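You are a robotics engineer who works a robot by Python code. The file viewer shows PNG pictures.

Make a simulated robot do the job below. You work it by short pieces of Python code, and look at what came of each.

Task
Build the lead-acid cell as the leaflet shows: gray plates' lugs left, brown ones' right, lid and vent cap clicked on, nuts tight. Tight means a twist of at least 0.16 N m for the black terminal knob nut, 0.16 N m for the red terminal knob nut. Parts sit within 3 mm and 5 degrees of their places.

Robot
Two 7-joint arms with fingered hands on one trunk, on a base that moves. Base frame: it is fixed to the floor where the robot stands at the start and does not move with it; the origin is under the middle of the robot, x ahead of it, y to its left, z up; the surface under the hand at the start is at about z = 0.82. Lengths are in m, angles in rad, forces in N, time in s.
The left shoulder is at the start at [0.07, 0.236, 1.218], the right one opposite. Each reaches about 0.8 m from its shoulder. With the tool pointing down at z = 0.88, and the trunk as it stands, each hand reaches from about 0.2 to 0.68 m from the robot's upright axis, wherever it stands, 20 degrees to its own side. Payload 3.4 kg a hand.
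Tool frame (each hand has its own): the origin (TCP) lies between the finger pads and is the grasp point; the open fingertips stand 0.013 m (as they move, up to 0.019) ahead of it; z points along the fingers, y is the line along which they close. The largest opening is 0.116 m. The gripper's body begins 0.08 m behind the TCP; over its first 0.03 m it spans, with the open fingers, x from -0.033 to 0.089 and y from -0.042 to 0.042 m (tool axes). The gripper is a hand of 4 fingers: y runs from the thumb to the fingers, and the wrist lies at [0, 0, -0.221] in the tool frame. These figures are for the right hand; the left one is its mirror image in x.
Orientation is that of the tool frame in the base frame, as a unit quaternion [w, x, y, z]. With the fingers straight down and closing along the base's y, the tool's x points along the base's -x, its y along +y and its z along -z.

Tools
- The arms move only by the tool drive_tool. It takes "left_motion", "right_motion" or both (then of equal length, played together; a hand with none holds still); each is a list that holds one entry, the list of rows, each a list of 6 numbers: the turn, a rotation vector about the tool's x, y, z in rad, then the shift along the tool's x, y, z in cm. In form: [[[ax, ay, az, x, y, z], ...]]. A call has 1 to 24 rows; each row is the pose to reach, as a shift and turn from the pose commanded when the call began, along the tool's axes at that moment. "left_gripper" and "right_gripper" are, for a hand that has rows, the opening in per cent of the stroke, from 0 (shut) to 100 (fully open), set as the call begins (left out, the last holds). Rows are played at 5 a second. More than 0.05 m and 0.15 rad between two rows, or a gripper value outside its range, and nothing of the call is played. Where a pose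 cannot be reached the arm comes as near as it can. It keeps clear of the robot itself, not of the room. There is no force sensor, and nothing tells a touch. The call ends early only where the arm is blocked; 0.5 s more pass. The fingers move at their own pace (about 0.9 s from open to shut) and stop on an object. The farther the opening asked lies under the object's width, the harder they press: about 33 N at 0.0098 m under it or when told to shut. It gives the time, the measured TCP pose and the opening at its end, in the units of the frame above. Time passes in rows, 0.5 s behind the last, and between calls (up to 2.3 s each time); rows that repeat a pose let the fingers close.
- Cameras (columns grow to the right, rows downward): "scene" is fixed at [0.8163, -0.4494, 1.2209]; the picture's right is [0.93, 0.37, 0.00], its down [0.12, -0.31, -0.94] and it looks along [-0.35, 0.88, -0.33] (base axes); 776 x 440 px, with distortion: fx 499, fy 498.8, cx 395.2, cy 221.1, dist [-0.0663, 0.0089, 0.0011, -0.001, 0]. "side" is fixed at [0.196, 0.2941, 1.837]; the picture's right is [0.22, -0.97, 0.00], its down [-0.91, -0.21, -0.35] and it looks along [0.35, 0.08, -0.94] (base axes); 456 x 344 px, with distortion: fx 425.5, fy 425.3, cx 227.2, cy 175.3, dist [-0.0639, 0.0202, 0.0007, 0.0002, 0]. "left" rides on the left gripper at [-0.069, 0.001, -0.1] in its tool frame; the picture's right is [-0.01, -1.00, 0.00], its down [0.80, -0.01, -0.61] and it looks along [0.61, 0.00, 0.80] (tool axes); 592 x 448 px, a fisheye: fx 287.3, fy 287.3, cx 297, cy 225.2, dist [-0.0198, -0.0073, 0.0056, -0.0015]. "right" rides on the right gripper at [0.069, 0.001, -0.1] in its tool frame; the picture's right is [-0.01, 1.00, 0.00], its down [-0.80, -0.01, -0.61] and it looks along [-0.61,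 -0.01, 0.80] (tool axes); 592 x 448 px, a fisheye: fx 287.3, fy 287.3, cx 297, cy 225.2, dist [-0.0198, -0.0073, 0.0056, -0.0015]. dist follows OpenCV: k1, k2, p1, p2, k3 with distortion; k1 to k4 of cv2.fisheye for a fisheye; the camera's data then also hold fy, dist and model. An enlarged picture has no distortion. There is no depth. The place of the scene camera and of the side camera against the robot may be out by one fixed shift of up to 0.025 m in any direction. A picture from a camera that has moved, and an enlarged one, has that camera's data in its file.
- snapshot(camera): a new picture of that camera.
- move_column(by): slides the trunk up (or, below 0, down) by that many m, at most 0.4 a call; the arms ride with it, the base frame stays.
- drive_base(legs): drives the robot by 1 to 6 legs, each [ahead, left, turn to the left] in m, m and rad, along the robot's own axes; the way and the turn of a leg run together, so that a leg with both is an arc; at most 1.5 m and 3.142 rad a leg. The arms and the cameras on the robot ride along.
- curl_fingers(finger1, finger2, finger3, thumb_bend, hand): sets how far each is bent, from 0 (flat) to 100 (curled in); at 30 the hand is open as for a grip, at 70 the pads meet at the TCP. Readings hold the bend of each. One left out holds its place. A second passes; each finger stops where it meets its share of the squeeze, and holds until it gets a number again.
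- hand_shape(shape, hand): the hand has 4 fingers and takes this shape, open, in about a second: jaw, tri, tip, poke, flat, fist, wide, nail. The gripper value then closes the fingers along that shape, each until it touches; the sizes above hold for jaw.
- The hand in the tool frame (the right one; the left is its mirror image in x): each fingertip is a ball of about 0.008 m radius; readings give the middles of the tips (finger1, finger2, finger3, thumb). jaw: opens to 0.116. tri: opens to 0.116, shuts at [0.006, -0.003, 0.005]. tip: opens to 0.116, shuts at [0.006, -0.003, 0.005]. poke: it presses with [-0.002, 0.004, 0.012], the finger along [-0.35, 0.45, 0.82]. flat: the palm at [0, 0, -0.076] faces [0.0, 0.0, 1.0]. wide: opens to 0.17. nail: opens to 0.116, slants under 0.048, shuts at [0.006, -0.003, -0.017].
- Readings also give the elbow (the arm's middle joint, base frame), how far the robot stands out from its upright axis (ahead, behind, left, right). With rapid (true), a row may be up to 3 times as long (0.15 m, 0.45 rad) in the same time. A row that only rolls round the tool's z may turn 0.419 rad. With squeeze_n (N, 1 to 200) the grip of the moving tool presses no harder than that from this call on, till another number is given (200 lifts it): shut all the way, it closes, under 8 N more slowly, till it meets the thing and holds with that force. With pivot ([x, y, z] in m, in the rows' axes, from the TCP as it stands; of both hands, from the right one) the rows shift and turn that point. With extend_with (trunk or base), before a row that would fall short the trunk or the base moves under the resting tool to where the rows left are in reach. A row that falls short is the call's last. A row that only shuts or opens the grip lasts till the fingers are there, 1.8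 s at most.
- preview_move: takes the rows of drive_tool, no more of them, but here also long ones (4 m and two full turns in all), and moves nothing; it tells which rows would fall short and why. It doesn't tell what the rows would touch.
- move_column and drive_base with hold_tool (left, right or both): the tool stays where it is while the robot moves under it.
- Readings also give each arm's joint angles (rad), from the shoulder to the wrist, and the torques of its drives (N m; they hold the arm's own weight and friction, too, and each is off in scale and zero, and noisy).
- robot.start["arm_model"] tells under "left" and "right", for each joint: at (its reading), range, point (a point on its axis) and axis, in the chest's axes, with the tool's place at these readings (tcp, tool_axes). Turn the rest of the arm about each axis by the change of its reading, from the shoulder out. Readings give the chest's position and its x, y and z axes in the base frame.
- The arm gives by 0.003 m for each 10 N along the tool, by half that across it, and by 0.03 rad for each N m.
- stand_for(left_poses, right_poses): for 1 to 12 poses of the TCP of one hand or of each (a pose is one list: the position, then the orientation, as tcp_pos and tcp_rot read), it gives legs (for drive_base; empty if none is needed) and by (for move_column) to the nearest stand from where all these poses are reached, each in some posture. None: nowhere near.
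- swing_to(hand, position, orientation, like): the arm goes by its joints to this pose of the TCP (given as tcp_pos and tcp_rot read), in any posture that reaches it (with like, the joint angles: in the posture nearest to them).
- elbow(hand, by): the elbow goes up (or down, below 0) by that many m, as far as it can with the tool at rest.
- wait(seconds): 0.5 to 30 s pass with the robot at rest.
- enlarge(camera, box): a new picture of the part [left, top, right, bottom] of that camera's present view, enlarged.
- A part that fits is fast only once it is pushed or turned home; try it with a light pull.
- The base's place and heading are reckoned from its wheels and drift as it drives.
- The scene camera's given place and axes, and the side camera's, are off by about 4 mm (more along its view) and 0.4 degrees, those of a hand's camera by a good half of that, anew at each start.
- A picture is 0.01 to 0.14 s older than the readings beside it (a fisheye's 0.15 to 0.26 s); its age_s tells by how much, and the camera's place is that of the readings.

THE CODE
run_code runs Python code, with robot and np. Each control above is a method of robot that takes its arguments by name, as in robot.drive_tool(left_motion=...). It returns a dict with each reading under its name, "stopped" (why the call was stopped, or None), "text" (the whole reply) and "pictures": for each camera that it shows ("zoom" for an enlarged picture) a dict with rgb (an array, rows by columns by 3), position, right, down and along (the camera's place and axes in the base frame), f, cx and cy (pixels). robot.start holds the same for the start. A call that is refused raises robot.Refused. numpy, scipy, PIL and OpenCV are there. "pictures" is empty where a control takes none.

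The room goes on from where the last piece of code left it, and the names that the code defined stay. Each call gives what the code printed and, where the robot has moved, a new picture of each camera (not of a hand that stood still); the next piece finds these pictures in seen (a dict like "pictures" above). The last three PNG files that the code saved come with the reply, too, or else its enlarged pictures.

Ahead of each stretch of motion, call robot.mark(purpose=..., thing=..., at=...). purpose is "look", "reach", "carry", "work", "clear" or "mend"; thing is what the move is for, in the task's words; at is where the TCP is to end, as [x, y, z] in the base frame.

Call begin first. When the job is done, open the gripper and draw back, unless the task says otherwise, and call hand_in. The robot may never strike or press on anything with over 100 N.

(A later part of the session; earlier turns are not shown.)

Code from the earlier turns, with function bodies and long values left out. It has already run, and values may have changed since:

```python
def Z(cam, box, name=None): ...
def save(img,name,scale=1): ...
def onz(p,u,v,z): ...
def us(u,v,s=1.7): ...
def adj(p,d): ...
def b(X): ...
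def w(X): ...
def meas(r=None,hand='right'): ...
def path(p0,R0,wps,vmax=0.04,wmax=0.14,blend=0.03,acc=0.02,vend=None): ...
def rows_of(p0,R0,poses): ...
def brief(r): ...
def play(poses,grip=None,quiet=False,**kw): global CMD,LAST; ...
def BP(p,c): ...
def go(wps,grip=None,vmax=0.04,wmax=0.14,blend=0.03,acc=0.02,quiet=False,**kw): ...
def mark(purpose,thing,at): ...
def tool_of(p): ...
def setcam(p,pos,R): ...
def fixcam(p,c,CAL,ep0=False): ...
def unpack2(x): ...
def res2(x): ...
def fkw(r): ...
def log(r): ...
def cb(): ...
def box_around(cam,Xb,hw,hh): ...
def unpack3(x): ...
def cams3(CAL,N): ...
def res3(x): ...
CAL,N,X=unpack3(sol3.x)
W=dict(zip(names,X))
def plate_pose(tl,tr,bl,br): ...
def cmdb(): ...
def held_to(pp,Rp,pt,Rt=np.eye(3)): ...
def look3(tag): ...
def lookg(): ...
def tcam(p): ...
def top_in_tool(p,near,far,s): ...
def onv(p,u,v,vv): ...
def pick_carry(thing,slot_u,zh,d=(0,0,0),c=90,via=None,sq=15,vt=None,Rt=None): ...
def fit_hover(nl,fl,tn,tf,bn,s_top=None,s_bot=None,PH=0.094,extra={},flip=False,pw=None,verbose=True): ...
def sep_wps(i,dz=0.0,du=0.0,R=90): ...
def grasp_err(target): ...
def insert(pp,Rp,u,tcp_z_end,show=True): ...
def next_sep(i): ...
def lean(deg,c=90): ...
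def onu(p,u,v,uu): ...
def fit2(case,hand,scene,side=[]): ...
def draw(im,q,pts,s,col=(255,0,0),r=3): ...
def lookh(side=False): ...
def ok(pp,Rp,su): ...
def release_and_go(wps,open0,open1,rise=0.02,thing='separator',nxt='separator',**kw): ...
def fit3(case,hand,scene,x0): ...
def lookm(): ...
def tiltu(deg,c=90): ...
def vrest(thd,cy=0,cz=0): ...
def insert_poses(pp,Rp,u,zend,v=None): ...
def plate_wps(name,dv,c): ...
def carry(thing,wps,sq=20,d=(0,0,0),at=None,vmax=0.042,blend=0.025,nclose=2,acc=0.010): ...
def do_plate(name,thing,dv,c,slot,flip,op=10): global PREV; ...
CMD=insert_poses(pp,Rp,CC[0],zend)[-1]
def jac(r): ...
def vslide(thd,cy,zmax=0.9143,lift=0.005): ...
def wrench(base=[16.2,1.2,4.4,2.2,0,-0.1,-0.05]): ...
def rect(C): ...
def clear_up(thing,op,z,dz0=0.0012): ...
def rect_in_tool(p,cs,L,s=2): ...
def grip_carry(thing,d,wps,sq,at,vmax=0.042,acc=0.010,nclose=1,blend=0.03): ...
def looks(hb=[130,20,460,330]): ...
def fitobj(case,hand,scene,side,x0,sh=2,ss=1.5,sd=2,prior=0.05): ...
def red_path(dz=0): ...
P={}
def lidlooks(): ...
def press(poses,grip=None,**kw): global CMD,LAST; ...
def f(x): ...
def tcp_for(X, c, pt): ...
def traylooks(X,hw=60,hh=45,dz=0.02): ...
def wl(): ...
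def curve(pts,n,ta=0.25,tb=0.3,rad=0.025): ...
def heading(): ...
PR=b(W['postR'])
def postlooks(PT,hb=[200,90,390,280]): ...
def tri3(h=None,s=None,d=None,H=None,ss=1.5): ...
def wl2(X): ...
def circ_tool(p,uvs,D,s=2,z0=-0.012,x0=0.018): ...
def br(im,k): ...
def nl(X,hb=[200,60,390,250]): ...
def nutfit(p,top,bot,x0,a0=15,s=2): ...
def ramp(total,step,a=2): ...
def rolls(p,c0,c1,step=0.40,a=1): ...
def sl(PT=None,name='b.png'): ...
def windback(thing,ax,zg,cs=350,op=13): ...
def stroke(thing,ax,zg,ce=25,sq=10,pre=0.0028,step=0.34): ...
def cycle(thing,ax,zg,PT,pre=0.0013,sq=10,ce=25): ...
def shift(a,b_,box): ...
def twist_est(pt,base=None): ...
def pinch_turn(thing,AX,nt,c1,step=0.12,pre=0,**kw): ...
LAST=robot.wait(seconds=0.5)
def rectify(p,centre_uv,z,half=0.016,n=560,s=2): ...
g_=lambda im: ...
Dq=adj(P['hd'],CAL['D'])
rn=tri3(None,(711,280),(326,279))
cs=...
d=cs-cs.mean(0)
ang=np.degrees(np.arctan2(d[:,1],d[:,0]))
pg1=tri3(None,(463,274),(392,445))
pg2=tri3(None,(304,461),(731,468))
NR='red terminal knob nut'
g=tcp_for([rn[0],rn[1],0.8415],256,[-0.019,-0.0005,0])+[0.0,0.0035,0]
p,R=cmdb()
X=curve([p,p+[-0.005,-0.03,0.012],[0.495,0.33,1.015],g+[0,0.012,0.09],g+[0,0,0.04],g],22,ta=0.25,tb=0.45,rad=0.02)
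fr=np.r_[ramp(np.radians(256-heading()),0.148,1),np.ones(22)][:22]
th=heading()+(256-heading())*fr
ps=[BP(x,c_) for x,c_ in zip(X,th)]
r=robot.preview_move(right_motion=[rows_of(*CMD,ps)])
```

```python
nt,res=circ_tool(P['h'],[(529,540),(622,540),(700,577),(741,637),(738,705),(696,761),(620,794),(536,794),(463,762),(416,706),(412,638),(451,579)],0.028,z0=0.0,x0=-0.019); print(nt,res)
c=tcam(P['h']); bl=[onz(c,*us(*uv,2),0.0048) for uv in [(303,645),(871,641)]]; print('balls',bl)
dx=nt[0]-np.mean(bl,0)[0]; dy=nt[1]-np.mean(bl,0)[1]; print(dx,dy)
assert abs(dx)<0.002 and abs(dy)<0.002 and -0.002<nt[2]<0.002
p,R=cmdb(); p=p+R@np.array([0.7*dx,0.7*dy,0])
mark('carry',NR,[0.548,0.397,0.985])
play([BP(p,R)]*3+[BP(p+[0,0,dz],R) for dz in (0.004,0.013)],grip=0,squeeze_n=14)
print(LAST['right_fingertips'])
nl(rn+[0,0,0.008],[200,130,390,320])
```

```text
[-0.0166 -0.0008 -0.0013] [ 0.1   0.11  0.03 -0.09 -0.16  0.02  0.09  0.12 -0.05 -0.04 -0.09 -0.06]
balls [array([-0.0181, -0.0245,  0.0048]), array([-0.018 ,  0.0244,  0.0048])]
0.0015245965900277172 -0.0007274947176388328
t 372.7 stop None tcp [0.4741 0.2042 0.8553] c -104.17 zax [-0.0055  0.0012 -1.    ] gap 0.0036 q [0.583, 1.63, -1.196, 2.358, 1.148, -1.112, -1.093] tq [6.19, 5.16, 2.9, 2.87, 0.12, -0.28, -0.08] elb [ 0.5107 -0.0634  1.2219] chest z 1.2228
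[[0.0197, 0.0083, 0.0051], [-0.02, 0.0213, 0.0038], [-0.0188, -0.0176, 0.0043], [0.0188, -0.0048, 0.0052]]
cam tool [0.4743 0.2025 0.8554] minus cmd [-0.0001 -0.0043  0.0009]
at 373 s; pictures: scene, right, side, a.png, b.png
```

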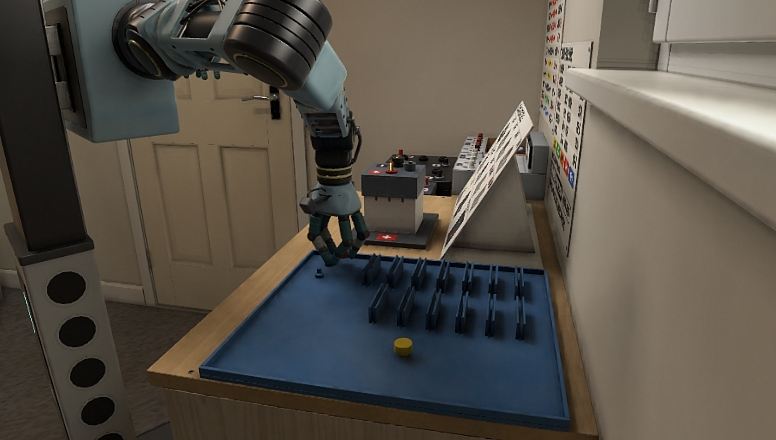

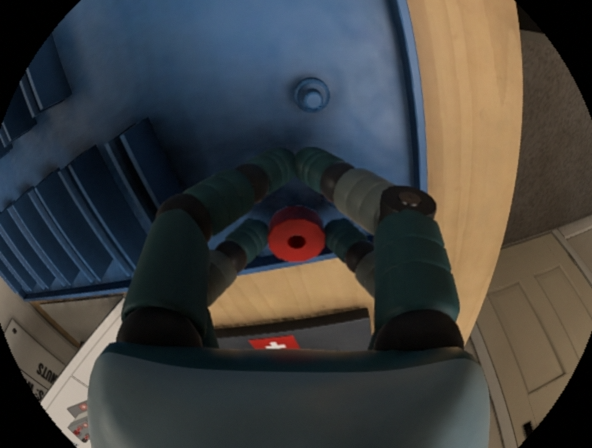

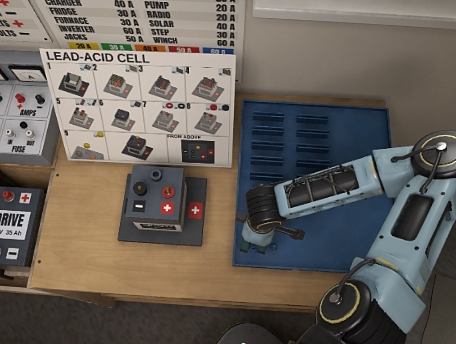

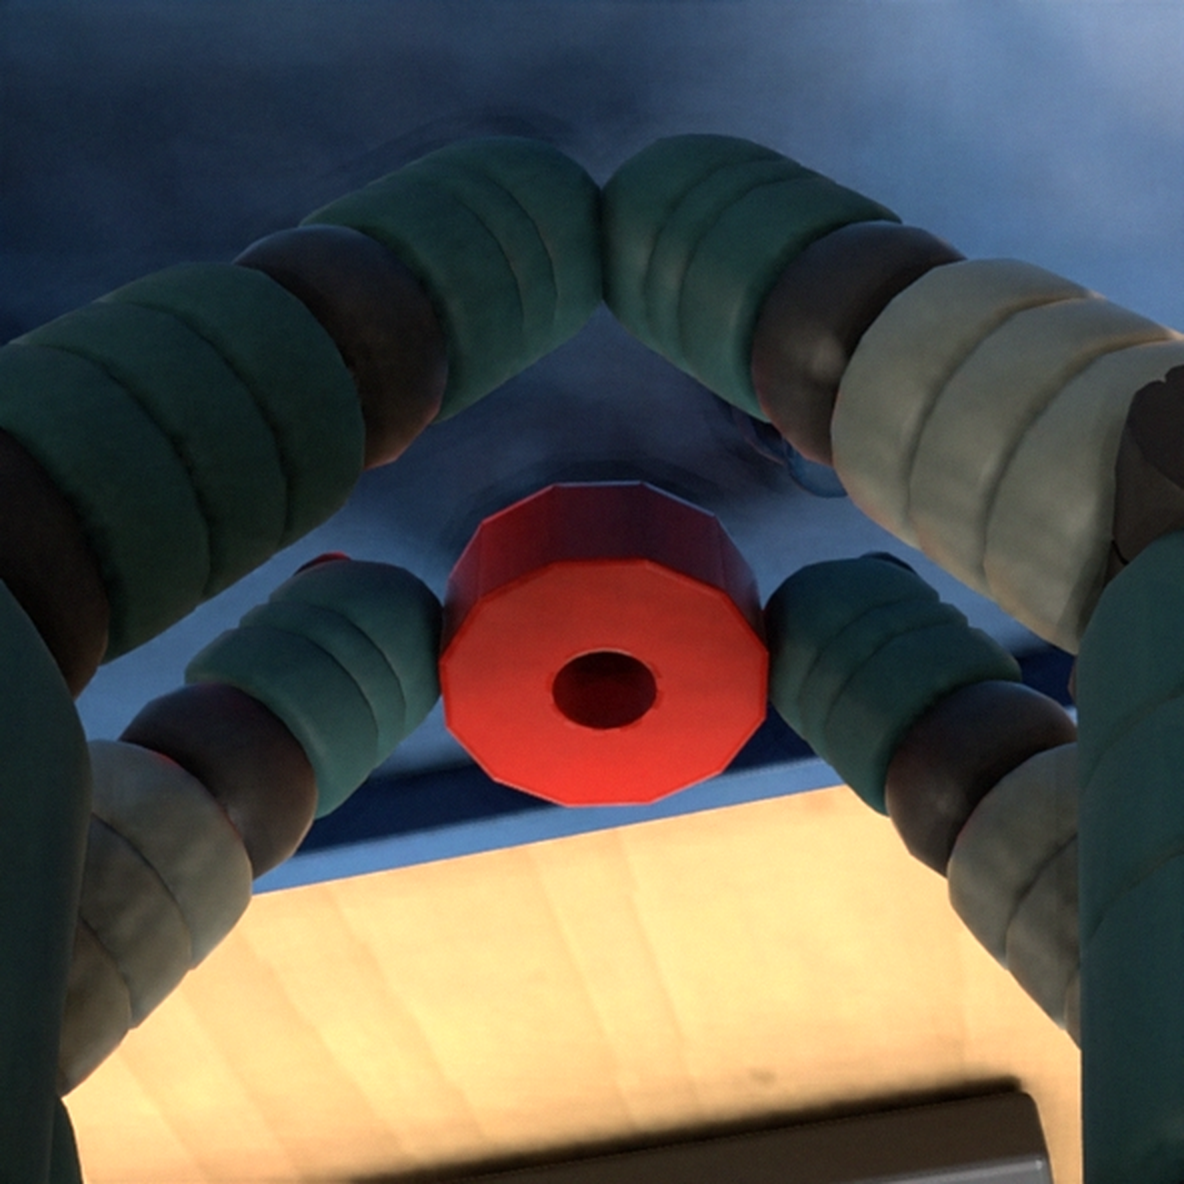

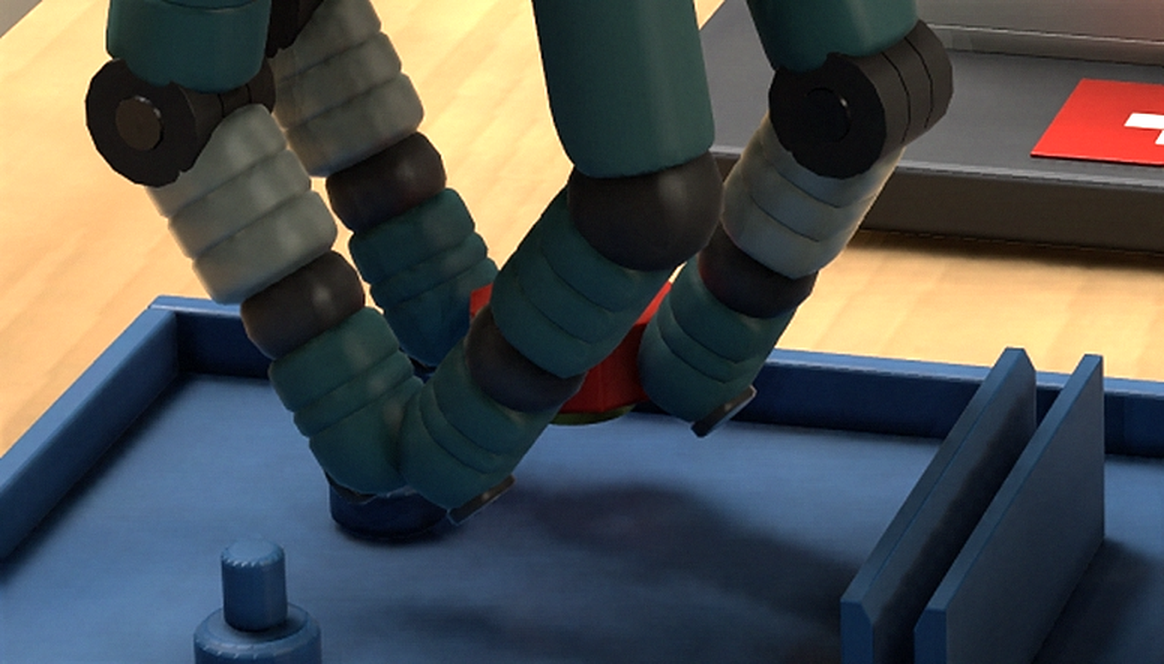

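```python
top={-1:(554,560),0:(649,560),1:(727,596),2:(770,657),3:(766,721),4:(723,774),5:(647,805),6:(564,805),7:(492,776),8:(445,723),9:(440,658),10:(477,598)}
nt,nR=nutfit(P['h'],top,{-1:(553,483),0:(641,482),1:(713,514),-2:(482,520)},[-0.019,0,0.0])
p,R=cmdb(); S0=p+R@nt
E=np.array([PR[0],PR[1],1.003])+[0.0005,0.0037,0]
X=curve([S0,S0+[0,0.004,0.05],[0.505,0.29,0.985],[0.52,0.345,1.022],E+[0,-0.008,0.02],E],18,ta=0.25,tb=0.38,rad=0.018)
fr=np.r_[0,0,ramp(np.radians(345-heading()),0.135,2),np.ones(18)][:18]; th=heading()+(345-heading())*fr
ps=[BP(tcp_for(x,c_,nt),c_) for x,c_ in zip(X,th)]
print(np.round(np.c_[X,th],4))
r=robot.preview_move(right_motion=[rows_of(*CMD,ps)]); print(r['text'].split('\n')[0]); assert 'every row' in r['text']
mark('carry',NR,tcp_for([PR[0],PR[1],0.985],345,nt))
play(ps); print(LAST['right_fingertips'])
postlooks(PR+[0,0,0.004],[200,110,390,300])
```

```text
nut top in tool [-0.0178  0.0014 -0.002 ] tilt deg [0.5438 1.3836] turn 14.485148767111278 rms 1.8570210210343885
[[  0.4774   0.2246   0.8592 256.    ]
 [  0.4774   0.2253   0.8672 256.    ]
 [  0.4774   0.2263   0.8805 258.4722]
 [  0.4779   0.2288   0.8987 263.4167]
 [  0.4817   0.238    0.9186 270.8333]
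 [  0.488    0.2522   0.9368 278.25  ]
 [  0.4944   0.2665   0.955  285.6667]
 [  0.5008   0.2808   0.9732 293.0833]
 [  0.5068   0.2972   0.9893 300.5   ]
 [  0.5122   0.3163   1.0027 307.9167]
 [  0.5174   0.3358   1.0153 315.3333]
 [  0.5221   0.3562   1.0218 322.75  ]
 [  0.5259   0.375    1.0226 330.1667]
 [  0.5285   0.3892   1.0209 337.5833]
 [  0.5298   0.3978   1.0159 342.5278]
 [  0.5302   0.4022   1.0095 345.    ]
 [  0.5302   0.4042   1.0046 345.    ]
 [  0.5302   0.4048   1.003  345.    ]]
every row is in reach
t 376.9 stop None tcp [0.5478 0.3989 1.0018] c -14.89 zax [-0.0032 -0.0054 -1.    ] gap 0.0042 q [1.117, 0.953, -1.0, 1.74, 1.346, -1.799, -2.801] tq [14.76, 2.54, 3.89, 2.6, -0.02, -0.01, -0.05] elb [0.5447 0.0989 1.1607] chest z 1.2253
[[0.0191, 0.0069, 0.0043], [-0.0188, 0.0211, 0.0042], [-0.0195, -0.0172, 0.0038], [0.0182, -0.0027, 0.0038]]
cam tool [0.5494 0.3966 1.0008] minus cmd [ 0.0016 -0.0049 -0.0002]
at 377 s; pictures: scene, right, side, a.png, b.png, c.png
```

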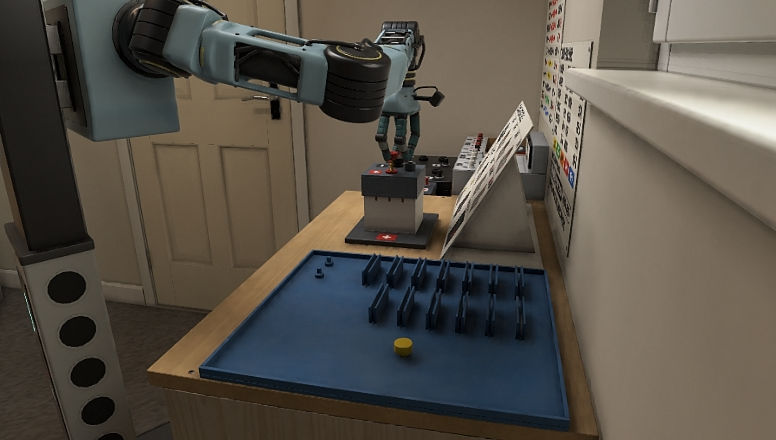

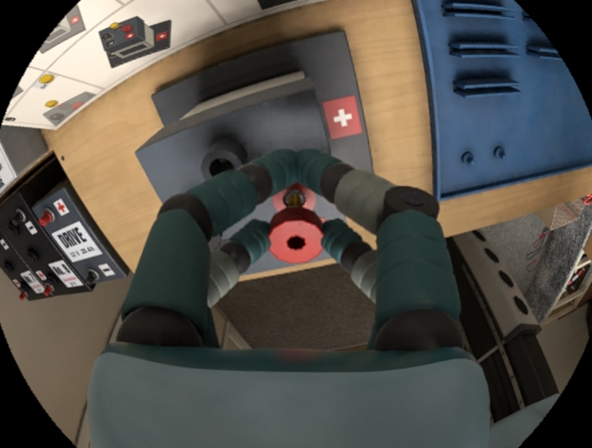

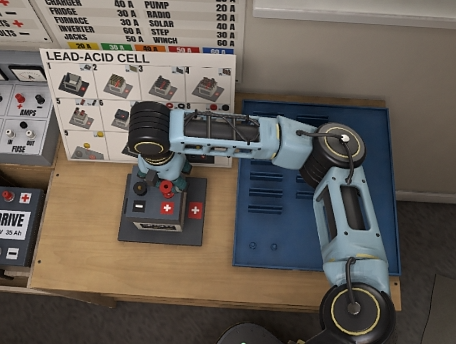

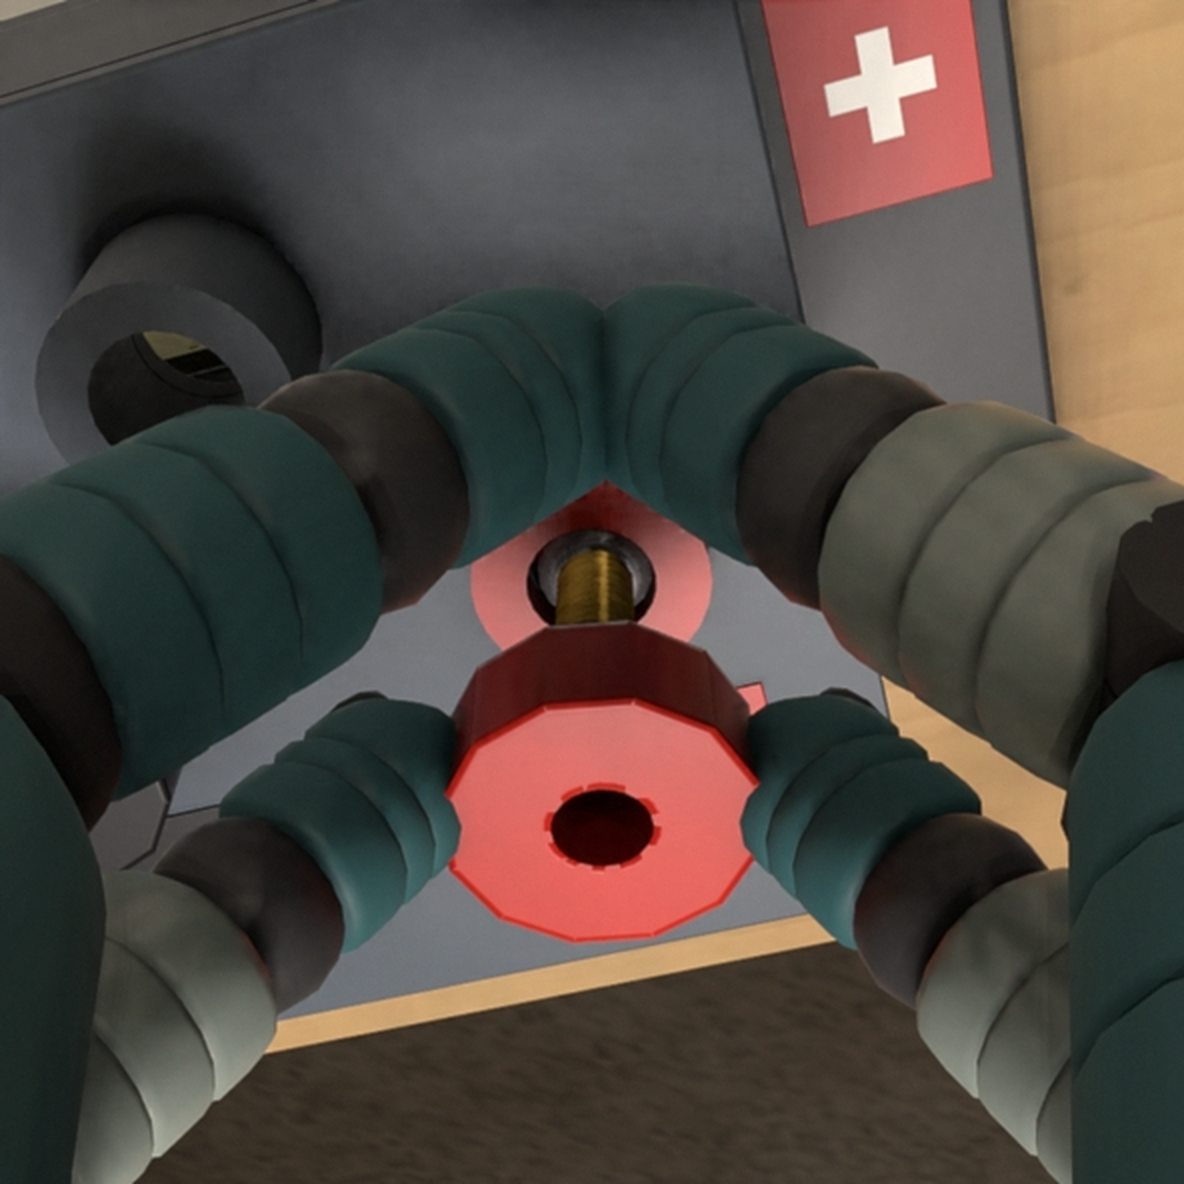

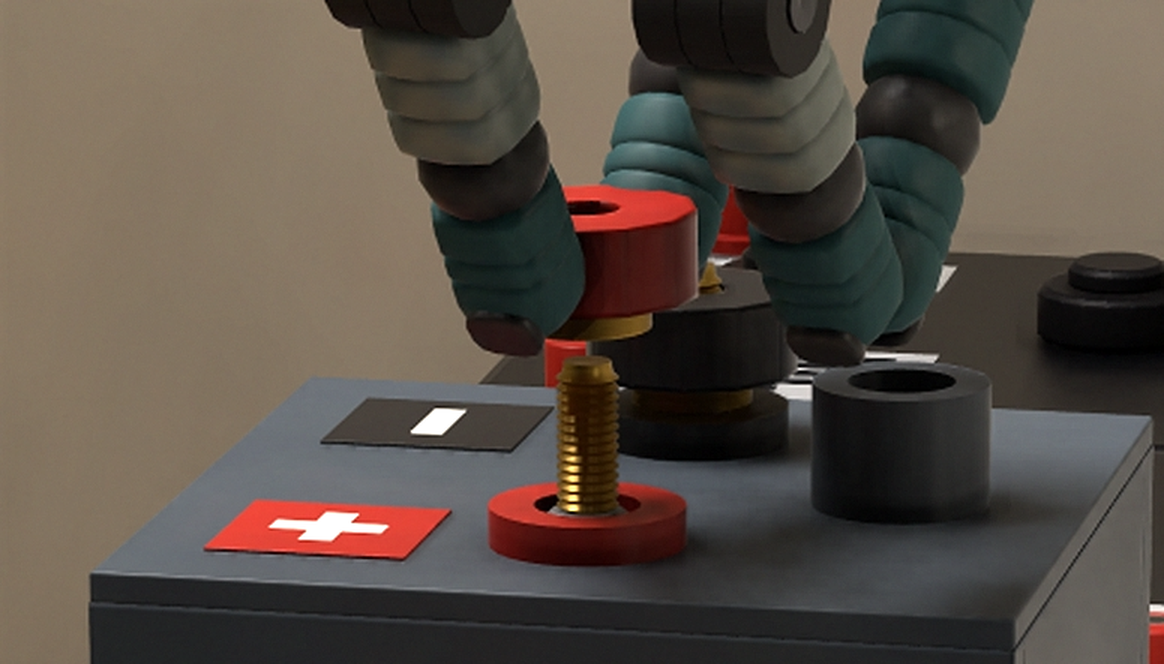

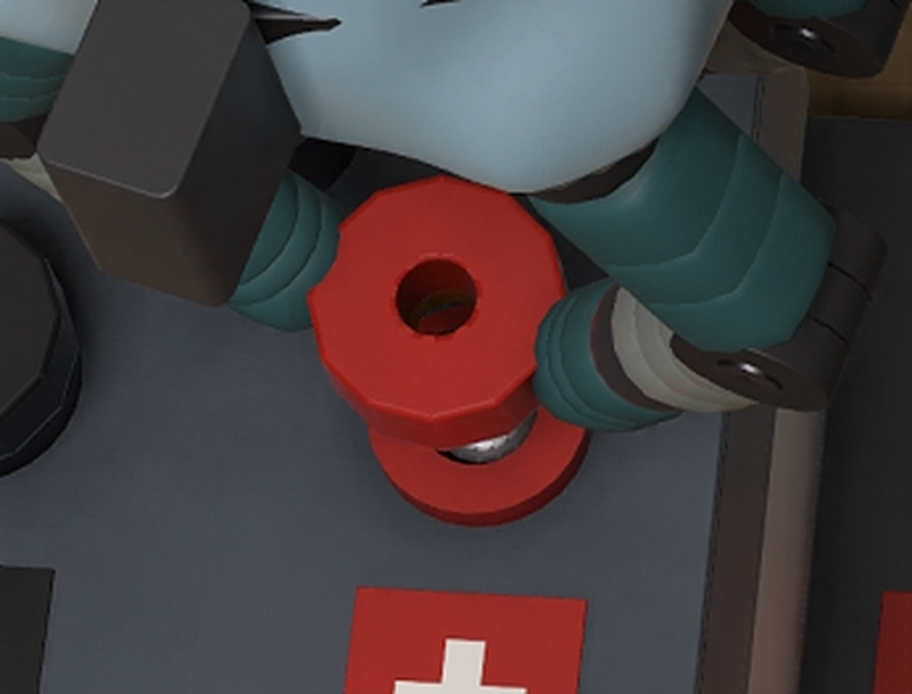

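```python
nq=tri3(None,(587,208),(436,297)); print('nut',nq,'post',PR,(nq-PR)*1000)
top={-1:(546,701),0:(639,699),1:(718,730),4:(724,902),5:(653,937),6:(574,940),7:(497,917),8:(448,866),10:(473,742)}
nt,nR=nutfit(P['h'],top,{-1:(546,626),0:(631,621),1:(706,652),-2:(477,668)},[-0.019,0,0.0])
c=tcam(P['h']); print('washer in tool',onz(c,*us(591,583,2),nt[2]+nq[2]-0.9647), 'post foot',onz(c,*us(596,580,2),nt[2]+nq[2]-0.9647))
```

```text
nut [0.5296 0.4013 1.0024] post [0.5297 0.4011 0.983 ] [-0.042   0.2097 19.4465]
nut top in tool [-0.0182  0.0013 -0.0022] tilt deg [1.3905 1.3654] turn 11.757307852797254 rms 1.3065968932146268
washer in tool [-0.0175  0.      0.0356] post foot [-0.0172  0.0006  0.0356]
at 377 s; pictures: none, as the robot has not moved
```

```python
BASE=np.array(LAST['right_joint torques'])
p,R=cmdb(); d=np.array([0.0001,0.0001,0])
mark('carry',NR,p+[0,0,-0.019])
press([BP(p+d+[0,0,dz],R) for dz in (-0.002,-0.005,-0.009,-0.013,-0.0165,-0.019)])
print(LAST['right_fingertips'])
P['h']=Z('right',[220,160,370,310]); save(br(P['h']['rgb'],1.2),'a.png',1.5); sl(PR)
```

```text
t 378.6 stop None tcp [0.5478 0.3986 0.9842] c -15.01 zax [-0.0028 -0.0035 -1.    ] gap 0.004 q [1.084, 0.958, -1.012, 1.738, 1.325, -1.758, -2.806] tq [12.91, 1.94, 3.62, 1.86, 0.02, -0.41, -0.02] elb [0.5426 0.0958 1.1561] chest z 1.2264
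meas-cmd [-0.0897 -3.0626  2.2091] wrench [ 1.0955  2.6645 -2.5807 -0.7031  0.6255 -0.1073]
[[0.0191, 0.0069, 0.0043], [-0.0199, 0.0191, 0.0037], [-0.0195, -0.0172, 0.0038], [0.0182, -0.0027, 0.0038]]
at 379 s; pictures: scene, right, side, a.png, b.png
```

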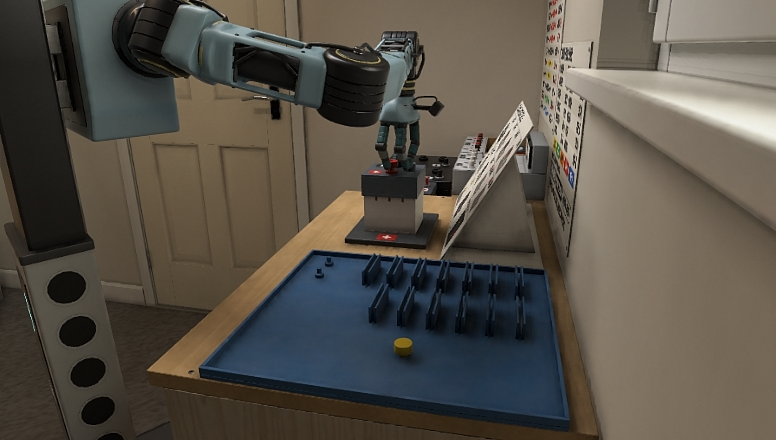

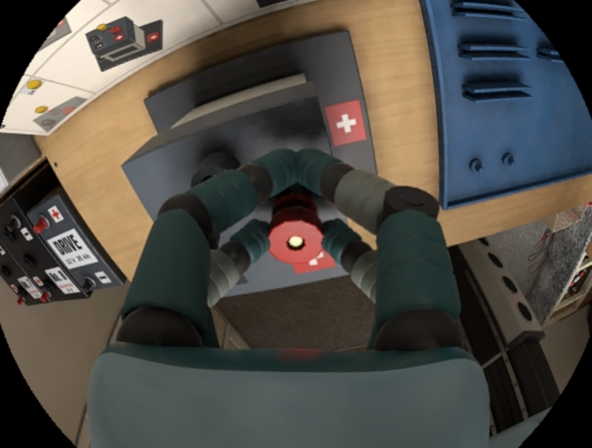

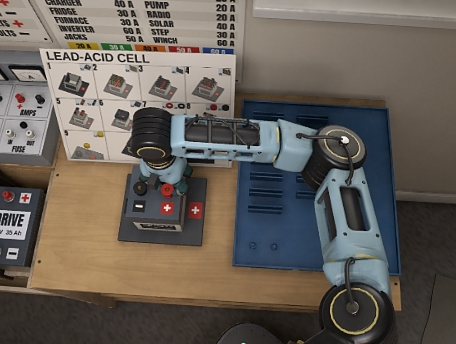

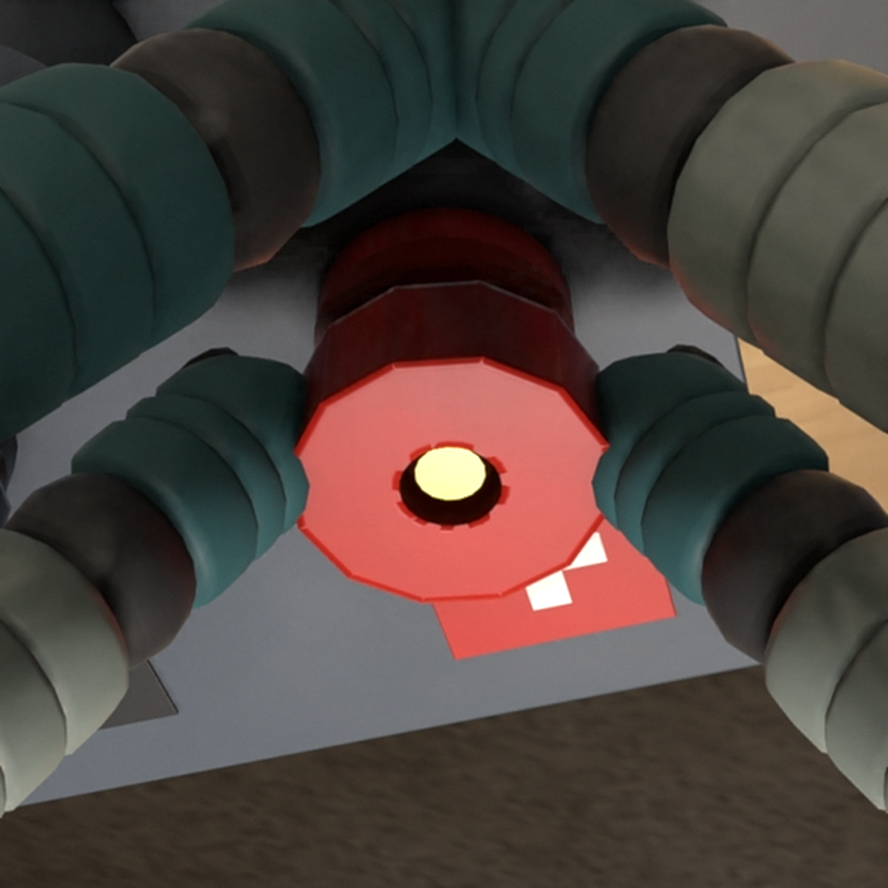

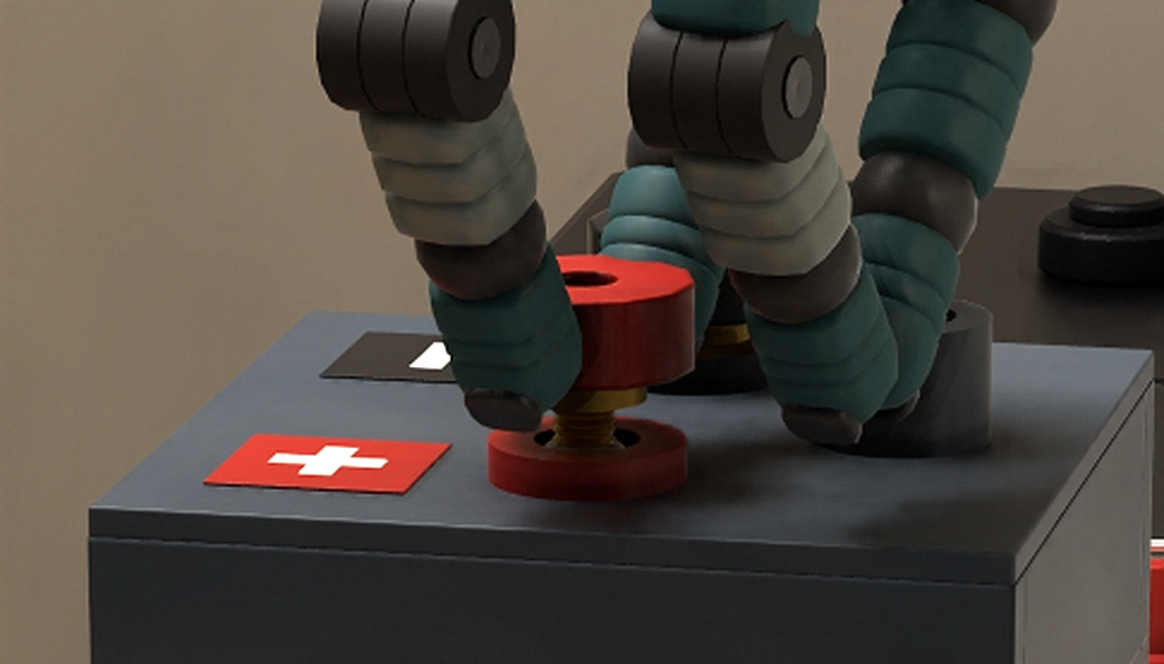

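```python
def pivot_turn(thing,pv,c1,step=0.24,dz=0.0,pre=0,**kw):
    global CMD,LAST
    p,R=cmdb(); c0=heading(); c0=c0 if c0>c1 else c0+360; tot=np.radians(c0-c1); fr=ramp(tot,step,1)
    rows=[[0,0,0,0,0,0]]*pre+[[0,0,float(tot*f_),0,0,float(dz*100*f_)] for f_ in fr]
    AX=p+R@pv; end=BP(tcp_for(AX+[0,0,-dz],c1,pv),c1)
    mark('work',thing,b(end[0]))
    LAST=robot.drive_tool(right_motion=[rows],pivot=[float(x) for x in pv],**kw); CMD=end
    if LAST['stopped']: print('!!',LAST['text']); CMD=meas()
    brief(LAST); print('meas-cmd',b(meas()[0]-CMD[0])*1000,LAST['right_fingertips'])
    return AX
pv=np.array([-0.0184,0.0009,0.0])
p,R=cmdb(); print('axis',p+R@pv,R[:,2])
try: AXr=pivot_turn(NR,pv,146,dz=0.0012)
except robot.Refused as e:
    print('refused',e); AXr=pivot_turn(NR,pv,150,step=0.149,dz=0.0012)
P['h']=Z('right',[220,160,370,310]); save(br(P['h']['rgb'],1.2),'a.png',1.5); sl(PR)
```

```text
axis [0.5299 0.4055 0.982 ] [ 0.  0. -1.]
refused row 2 steps farther than a row can; nothing moved
t 383.9 stop None tcp [0.5126 0.4107 0.982 ] c 149.88 zax [ 0.0012 -0.0026 -1.    ] gap 0.004 q [0.988, 0.857, -0.902, 1.796, 1.241, -1.84, 0.688] tq [12.96, 1.63, 3.15, 2.27, -0.11, 0.35, -0.04] elb [0.5334 0.1105 1.1314] chest z 1.2248
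meas-cmd [-0.8955 -3.2715  1.2091] [[0.0191, 0.0069, 0.0043], [-0.0199, 0.0191, 0.0037], [-0.0195, -0.0172, 0.0038], [0.0182, -0.0027, 0.0038]]
at 384 s; pictures: scene, right, side, a.png, b.png
```

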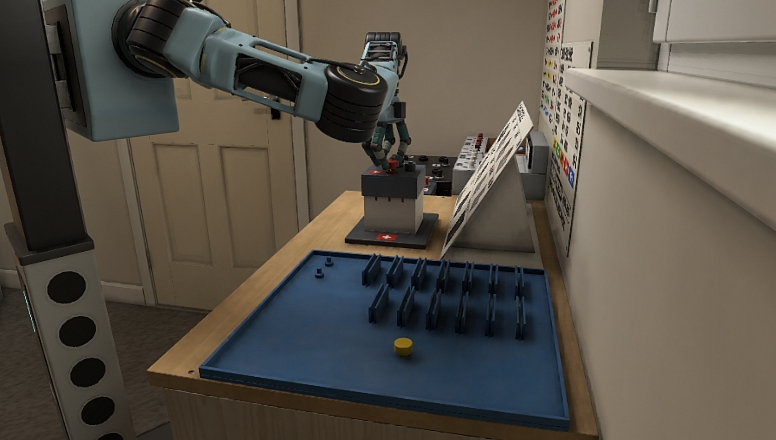

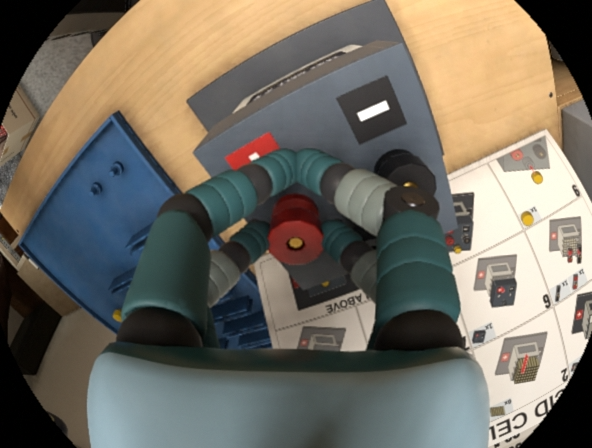

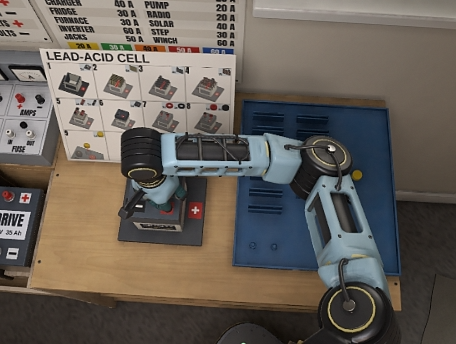

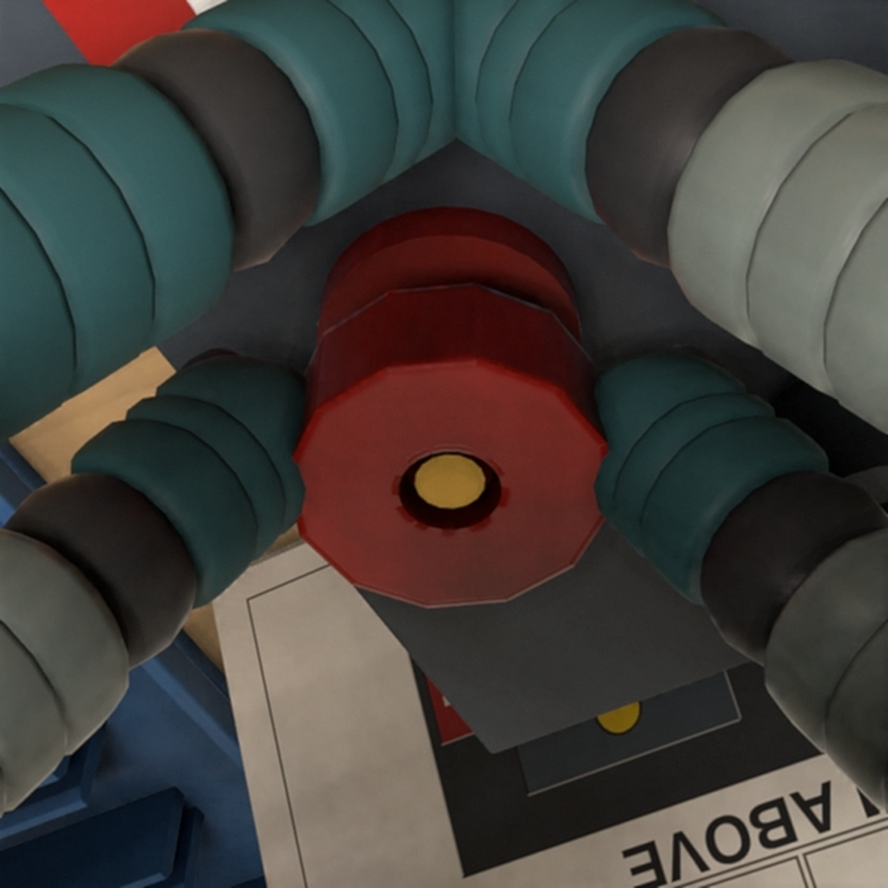

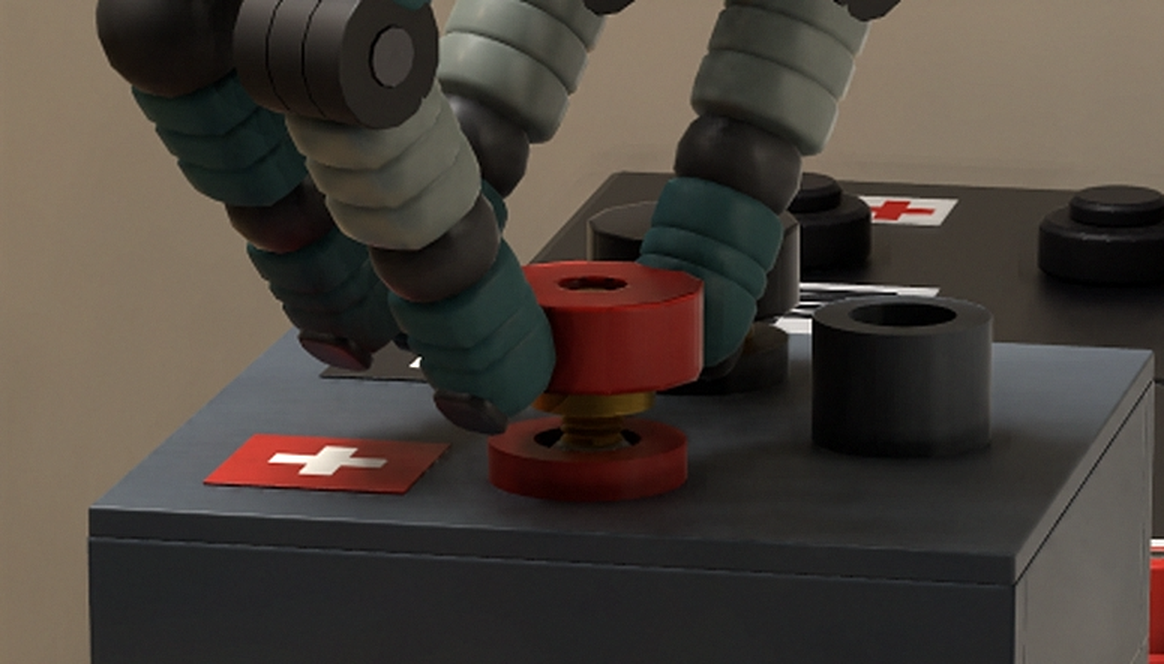

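```python
p,R=cmdb(); c0=heading(); AXd=np.array([0.5297,0.4047]); ZG=0.9830
mark('reach',NR,[AXd[0],AXd[1],ZG])
up=[BP(p+[0,0,0.002],R),BP(p+[0,0,0.007],R),BP([p[0]*0.7+AXd[0]*0.3,p[1]*0.7+AXd[1]*0.3,0.9925],c0+4),BP([p[0]*0.2+AXd[0]*0.8,p[1]*0.2+AXd[1]*0.8,0.994],c0+12),BP([AXd[0],AXd[1],0.994],c0+20)]
press(up,grip=27)
press(rolls([AXd[0],AXd[1],0.994],c0+20,350)+[BP([AXd[0],AXd[1],0.988],350),BP([AXd[0],AXd[1],ZG],350)],grip=13)
h0=Z('right',[230,140,360,270]); sl(PR,'c.png')
im=h0['rgb'].astype(float); m=((im[...,0]>200)&(im[...,1]>170)&(im[...,0]-im[...,2]>-5)); m[:230]=0; m[420:]=0; m[:,:200]=0; m[:,400:]=0
yy,xx=np.nonzero(m); print(len(xx),xx.mean(),yy.mean(),onz(tcam(h0),xx.mean(),yy.mean(),0.0005))
save(h0['rgb'],'a.png',1.2)
```

```text
t 385.5 stop None tcp [0.5299 0.4018 0.9951] c 169.92 zax [ 0.002  -0.0003 -1.    ] gap 0.0307 q [1.07, 0.927, -0.969, 1.789, 1.316, -1.81, 0.307] tq [15.79, 2.38, 3.78, 2.5, 0.01, -0.21, -0.1] elb [0.5391 0.1022 1.151 ] chest z 1.2252
meas-cmd [ 0.1608 -2.8644  1.1   ] wrench [ 0.795   2.7559  2.2301 -0.9554 -0.0372  0.0938]
t 388.2 stop None tcp [0.5306 0.4018 0.9848] c -10.19 zax [-0.0043 -0.0013 -1.    ] gap 0.0149 q [1.168, 0.969, -1.121, 1.784, 1.375, -1.723, -2.822] tq [14.36, 1.85, 4.69, 2.68, -0.07, -0.08, -0.07] elb [0.5444 0.0996 1.1638] chest z 1.2217
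meas-cmd [ 0.8677 -2.88    1.8   ] wrench [-0.4262  1.4237  0.2229 -0.1358  0.1629 -0.0362]
2145 280.1841491841492 321.4195804195804 [-0.0006 -0.0009  0.0005]
at 388 s; pictures: scene, right, side, c.png, a.png
```

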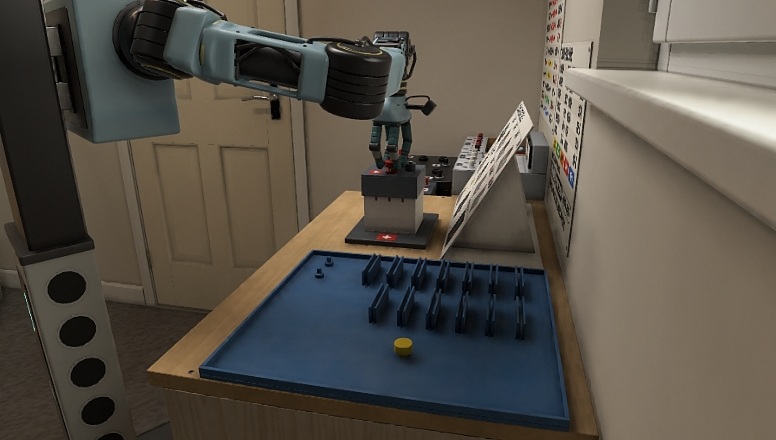

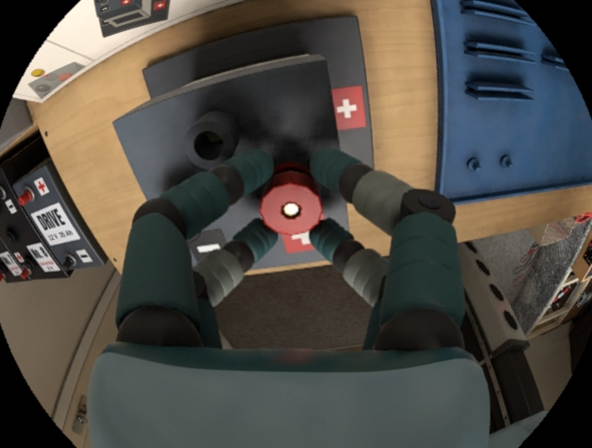

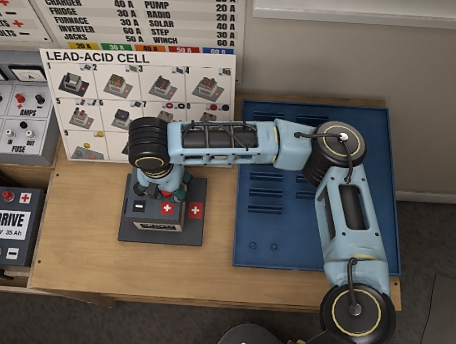

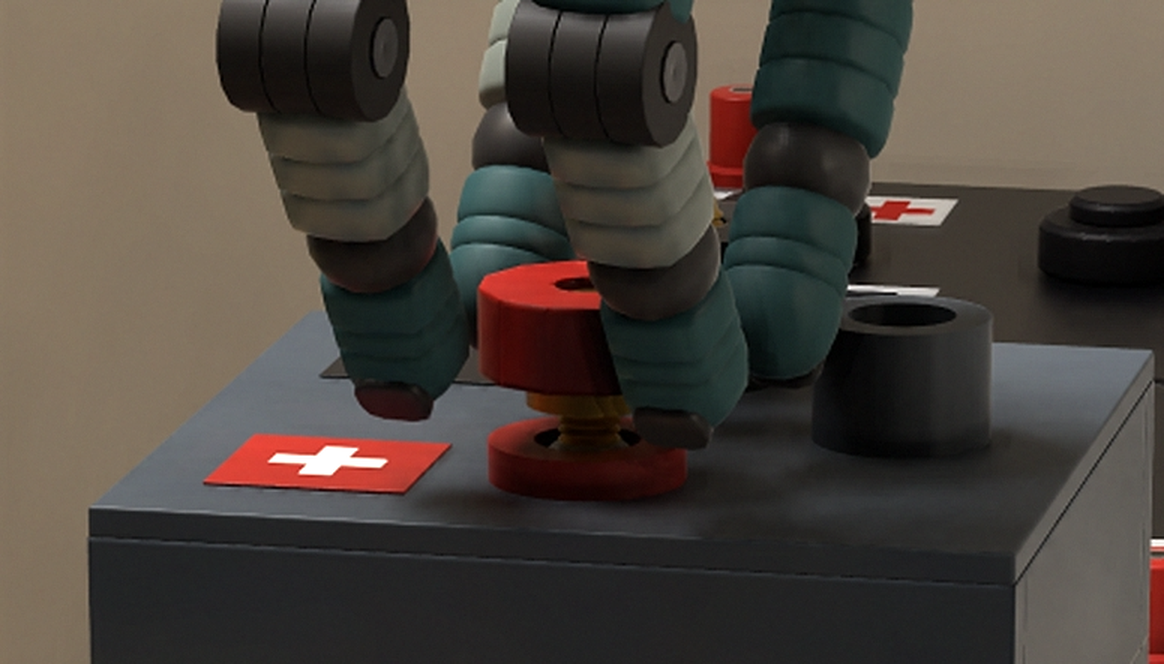

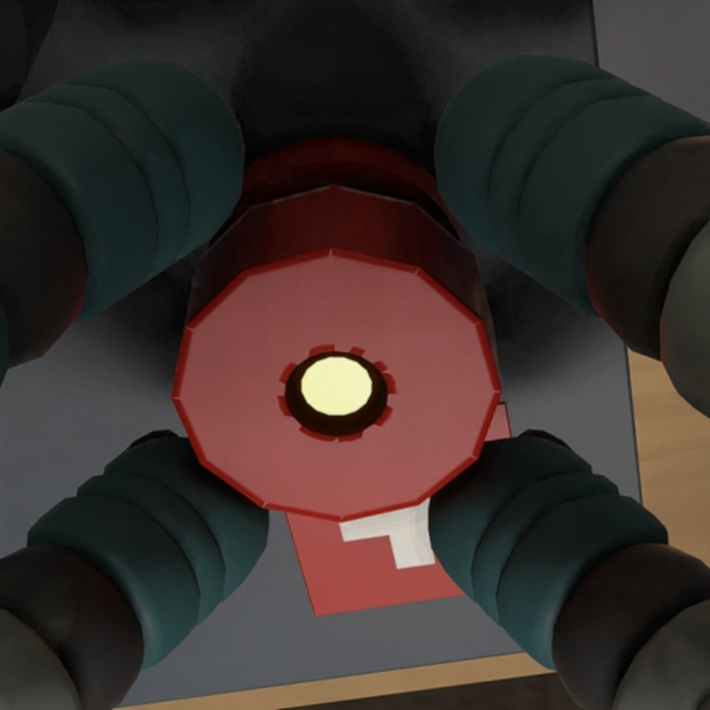

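```python
stroke(NR,AXd,ZG,pre=0.0015,sq=10,ce=20)
sl(PR,'d.png'); first_=P['hs']['rgb'].copy()
cycle(NR,AXd,0.9819,PR,pre=0.0017,ce=20)
save(br(np.hstack([first_[100:360,280:520],P['hs']['rgb'][100:360,280:520]]),1.5),'c.png',2)
```

```text
t 393.4 stop None tcp [0.5301 0.4012 0.9807] c 20.16 zax [-0.0042  0.0016 -1.    ] gap 0.0 q [0.946, 0.885, -0.843, 1.787, 1.236, -1.847, 2.896] tq [13.89, 2.47, 3.7, 2.95, 0.12, -0.28, -0.01] elb [0.5318 0.1016 1.1265] chest z 1.2241
meas-cmd [ 0.3589 -3.5054  0.4375] wrench [-1.9536 -2.6746 -0.8044  0.4118 -0.1481 -0.0857]
[[0.0189, 0.004, 0.0043], [-0.0195, 0.0064, 0.0051], [-0.0186, 0.0002, 0.003], [0.0194, -0.005, 0.0039]]
t 397.8 stop None tcp [0.5308 0.4016 0.9817] c -9.96 zax [-0.0063 -0.001  -1.    ] gap 0.0153 q [1.187, 0.976, -1.155, 1.785, 1.386, -1.702, -2.822] tq [14.33, 1.29, 4.43, 1.97, -0.09, -0.01, -0.02] elb [0.5469 0.0956 1.1698] chest z 1.2265
meas-cmd [ 1.1311 -3.1263 -0.2   ] wrench [ 1.3887  6.3282 -0.3873 -1.1829  0.5162 -0.0691]
t 403.0 stop None tcp [0.5297 0.4007 0.9787] c 19.68 zax [-0.0022  0.0018 -1.    ] gap 0.0 q [0.929, 0.88, -0.827, 1.789, 1.222, -1.852, 2.899] tq [14.13, 3.12, 3.39, 2.97, 0.32, -0.48, -0.07] elb [0.5337 0.1023 1.1245] chest z 1.2239
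meas-cmd [-0.035  -4.0484 -0.2625] wrench [-1.613  -4.4025 -0.0398  0.4266 -0.1269  0.0386]
[[0.0194, 0.004, 0.0038], [-0.0191, 0.0058, 0.0035], [-0.0189, -0.0001, 0.0021], [0.0195, -0.0032, 0.004]]
at 403 s; pictures: scene, right, side, a.png, b.png, c.png
```

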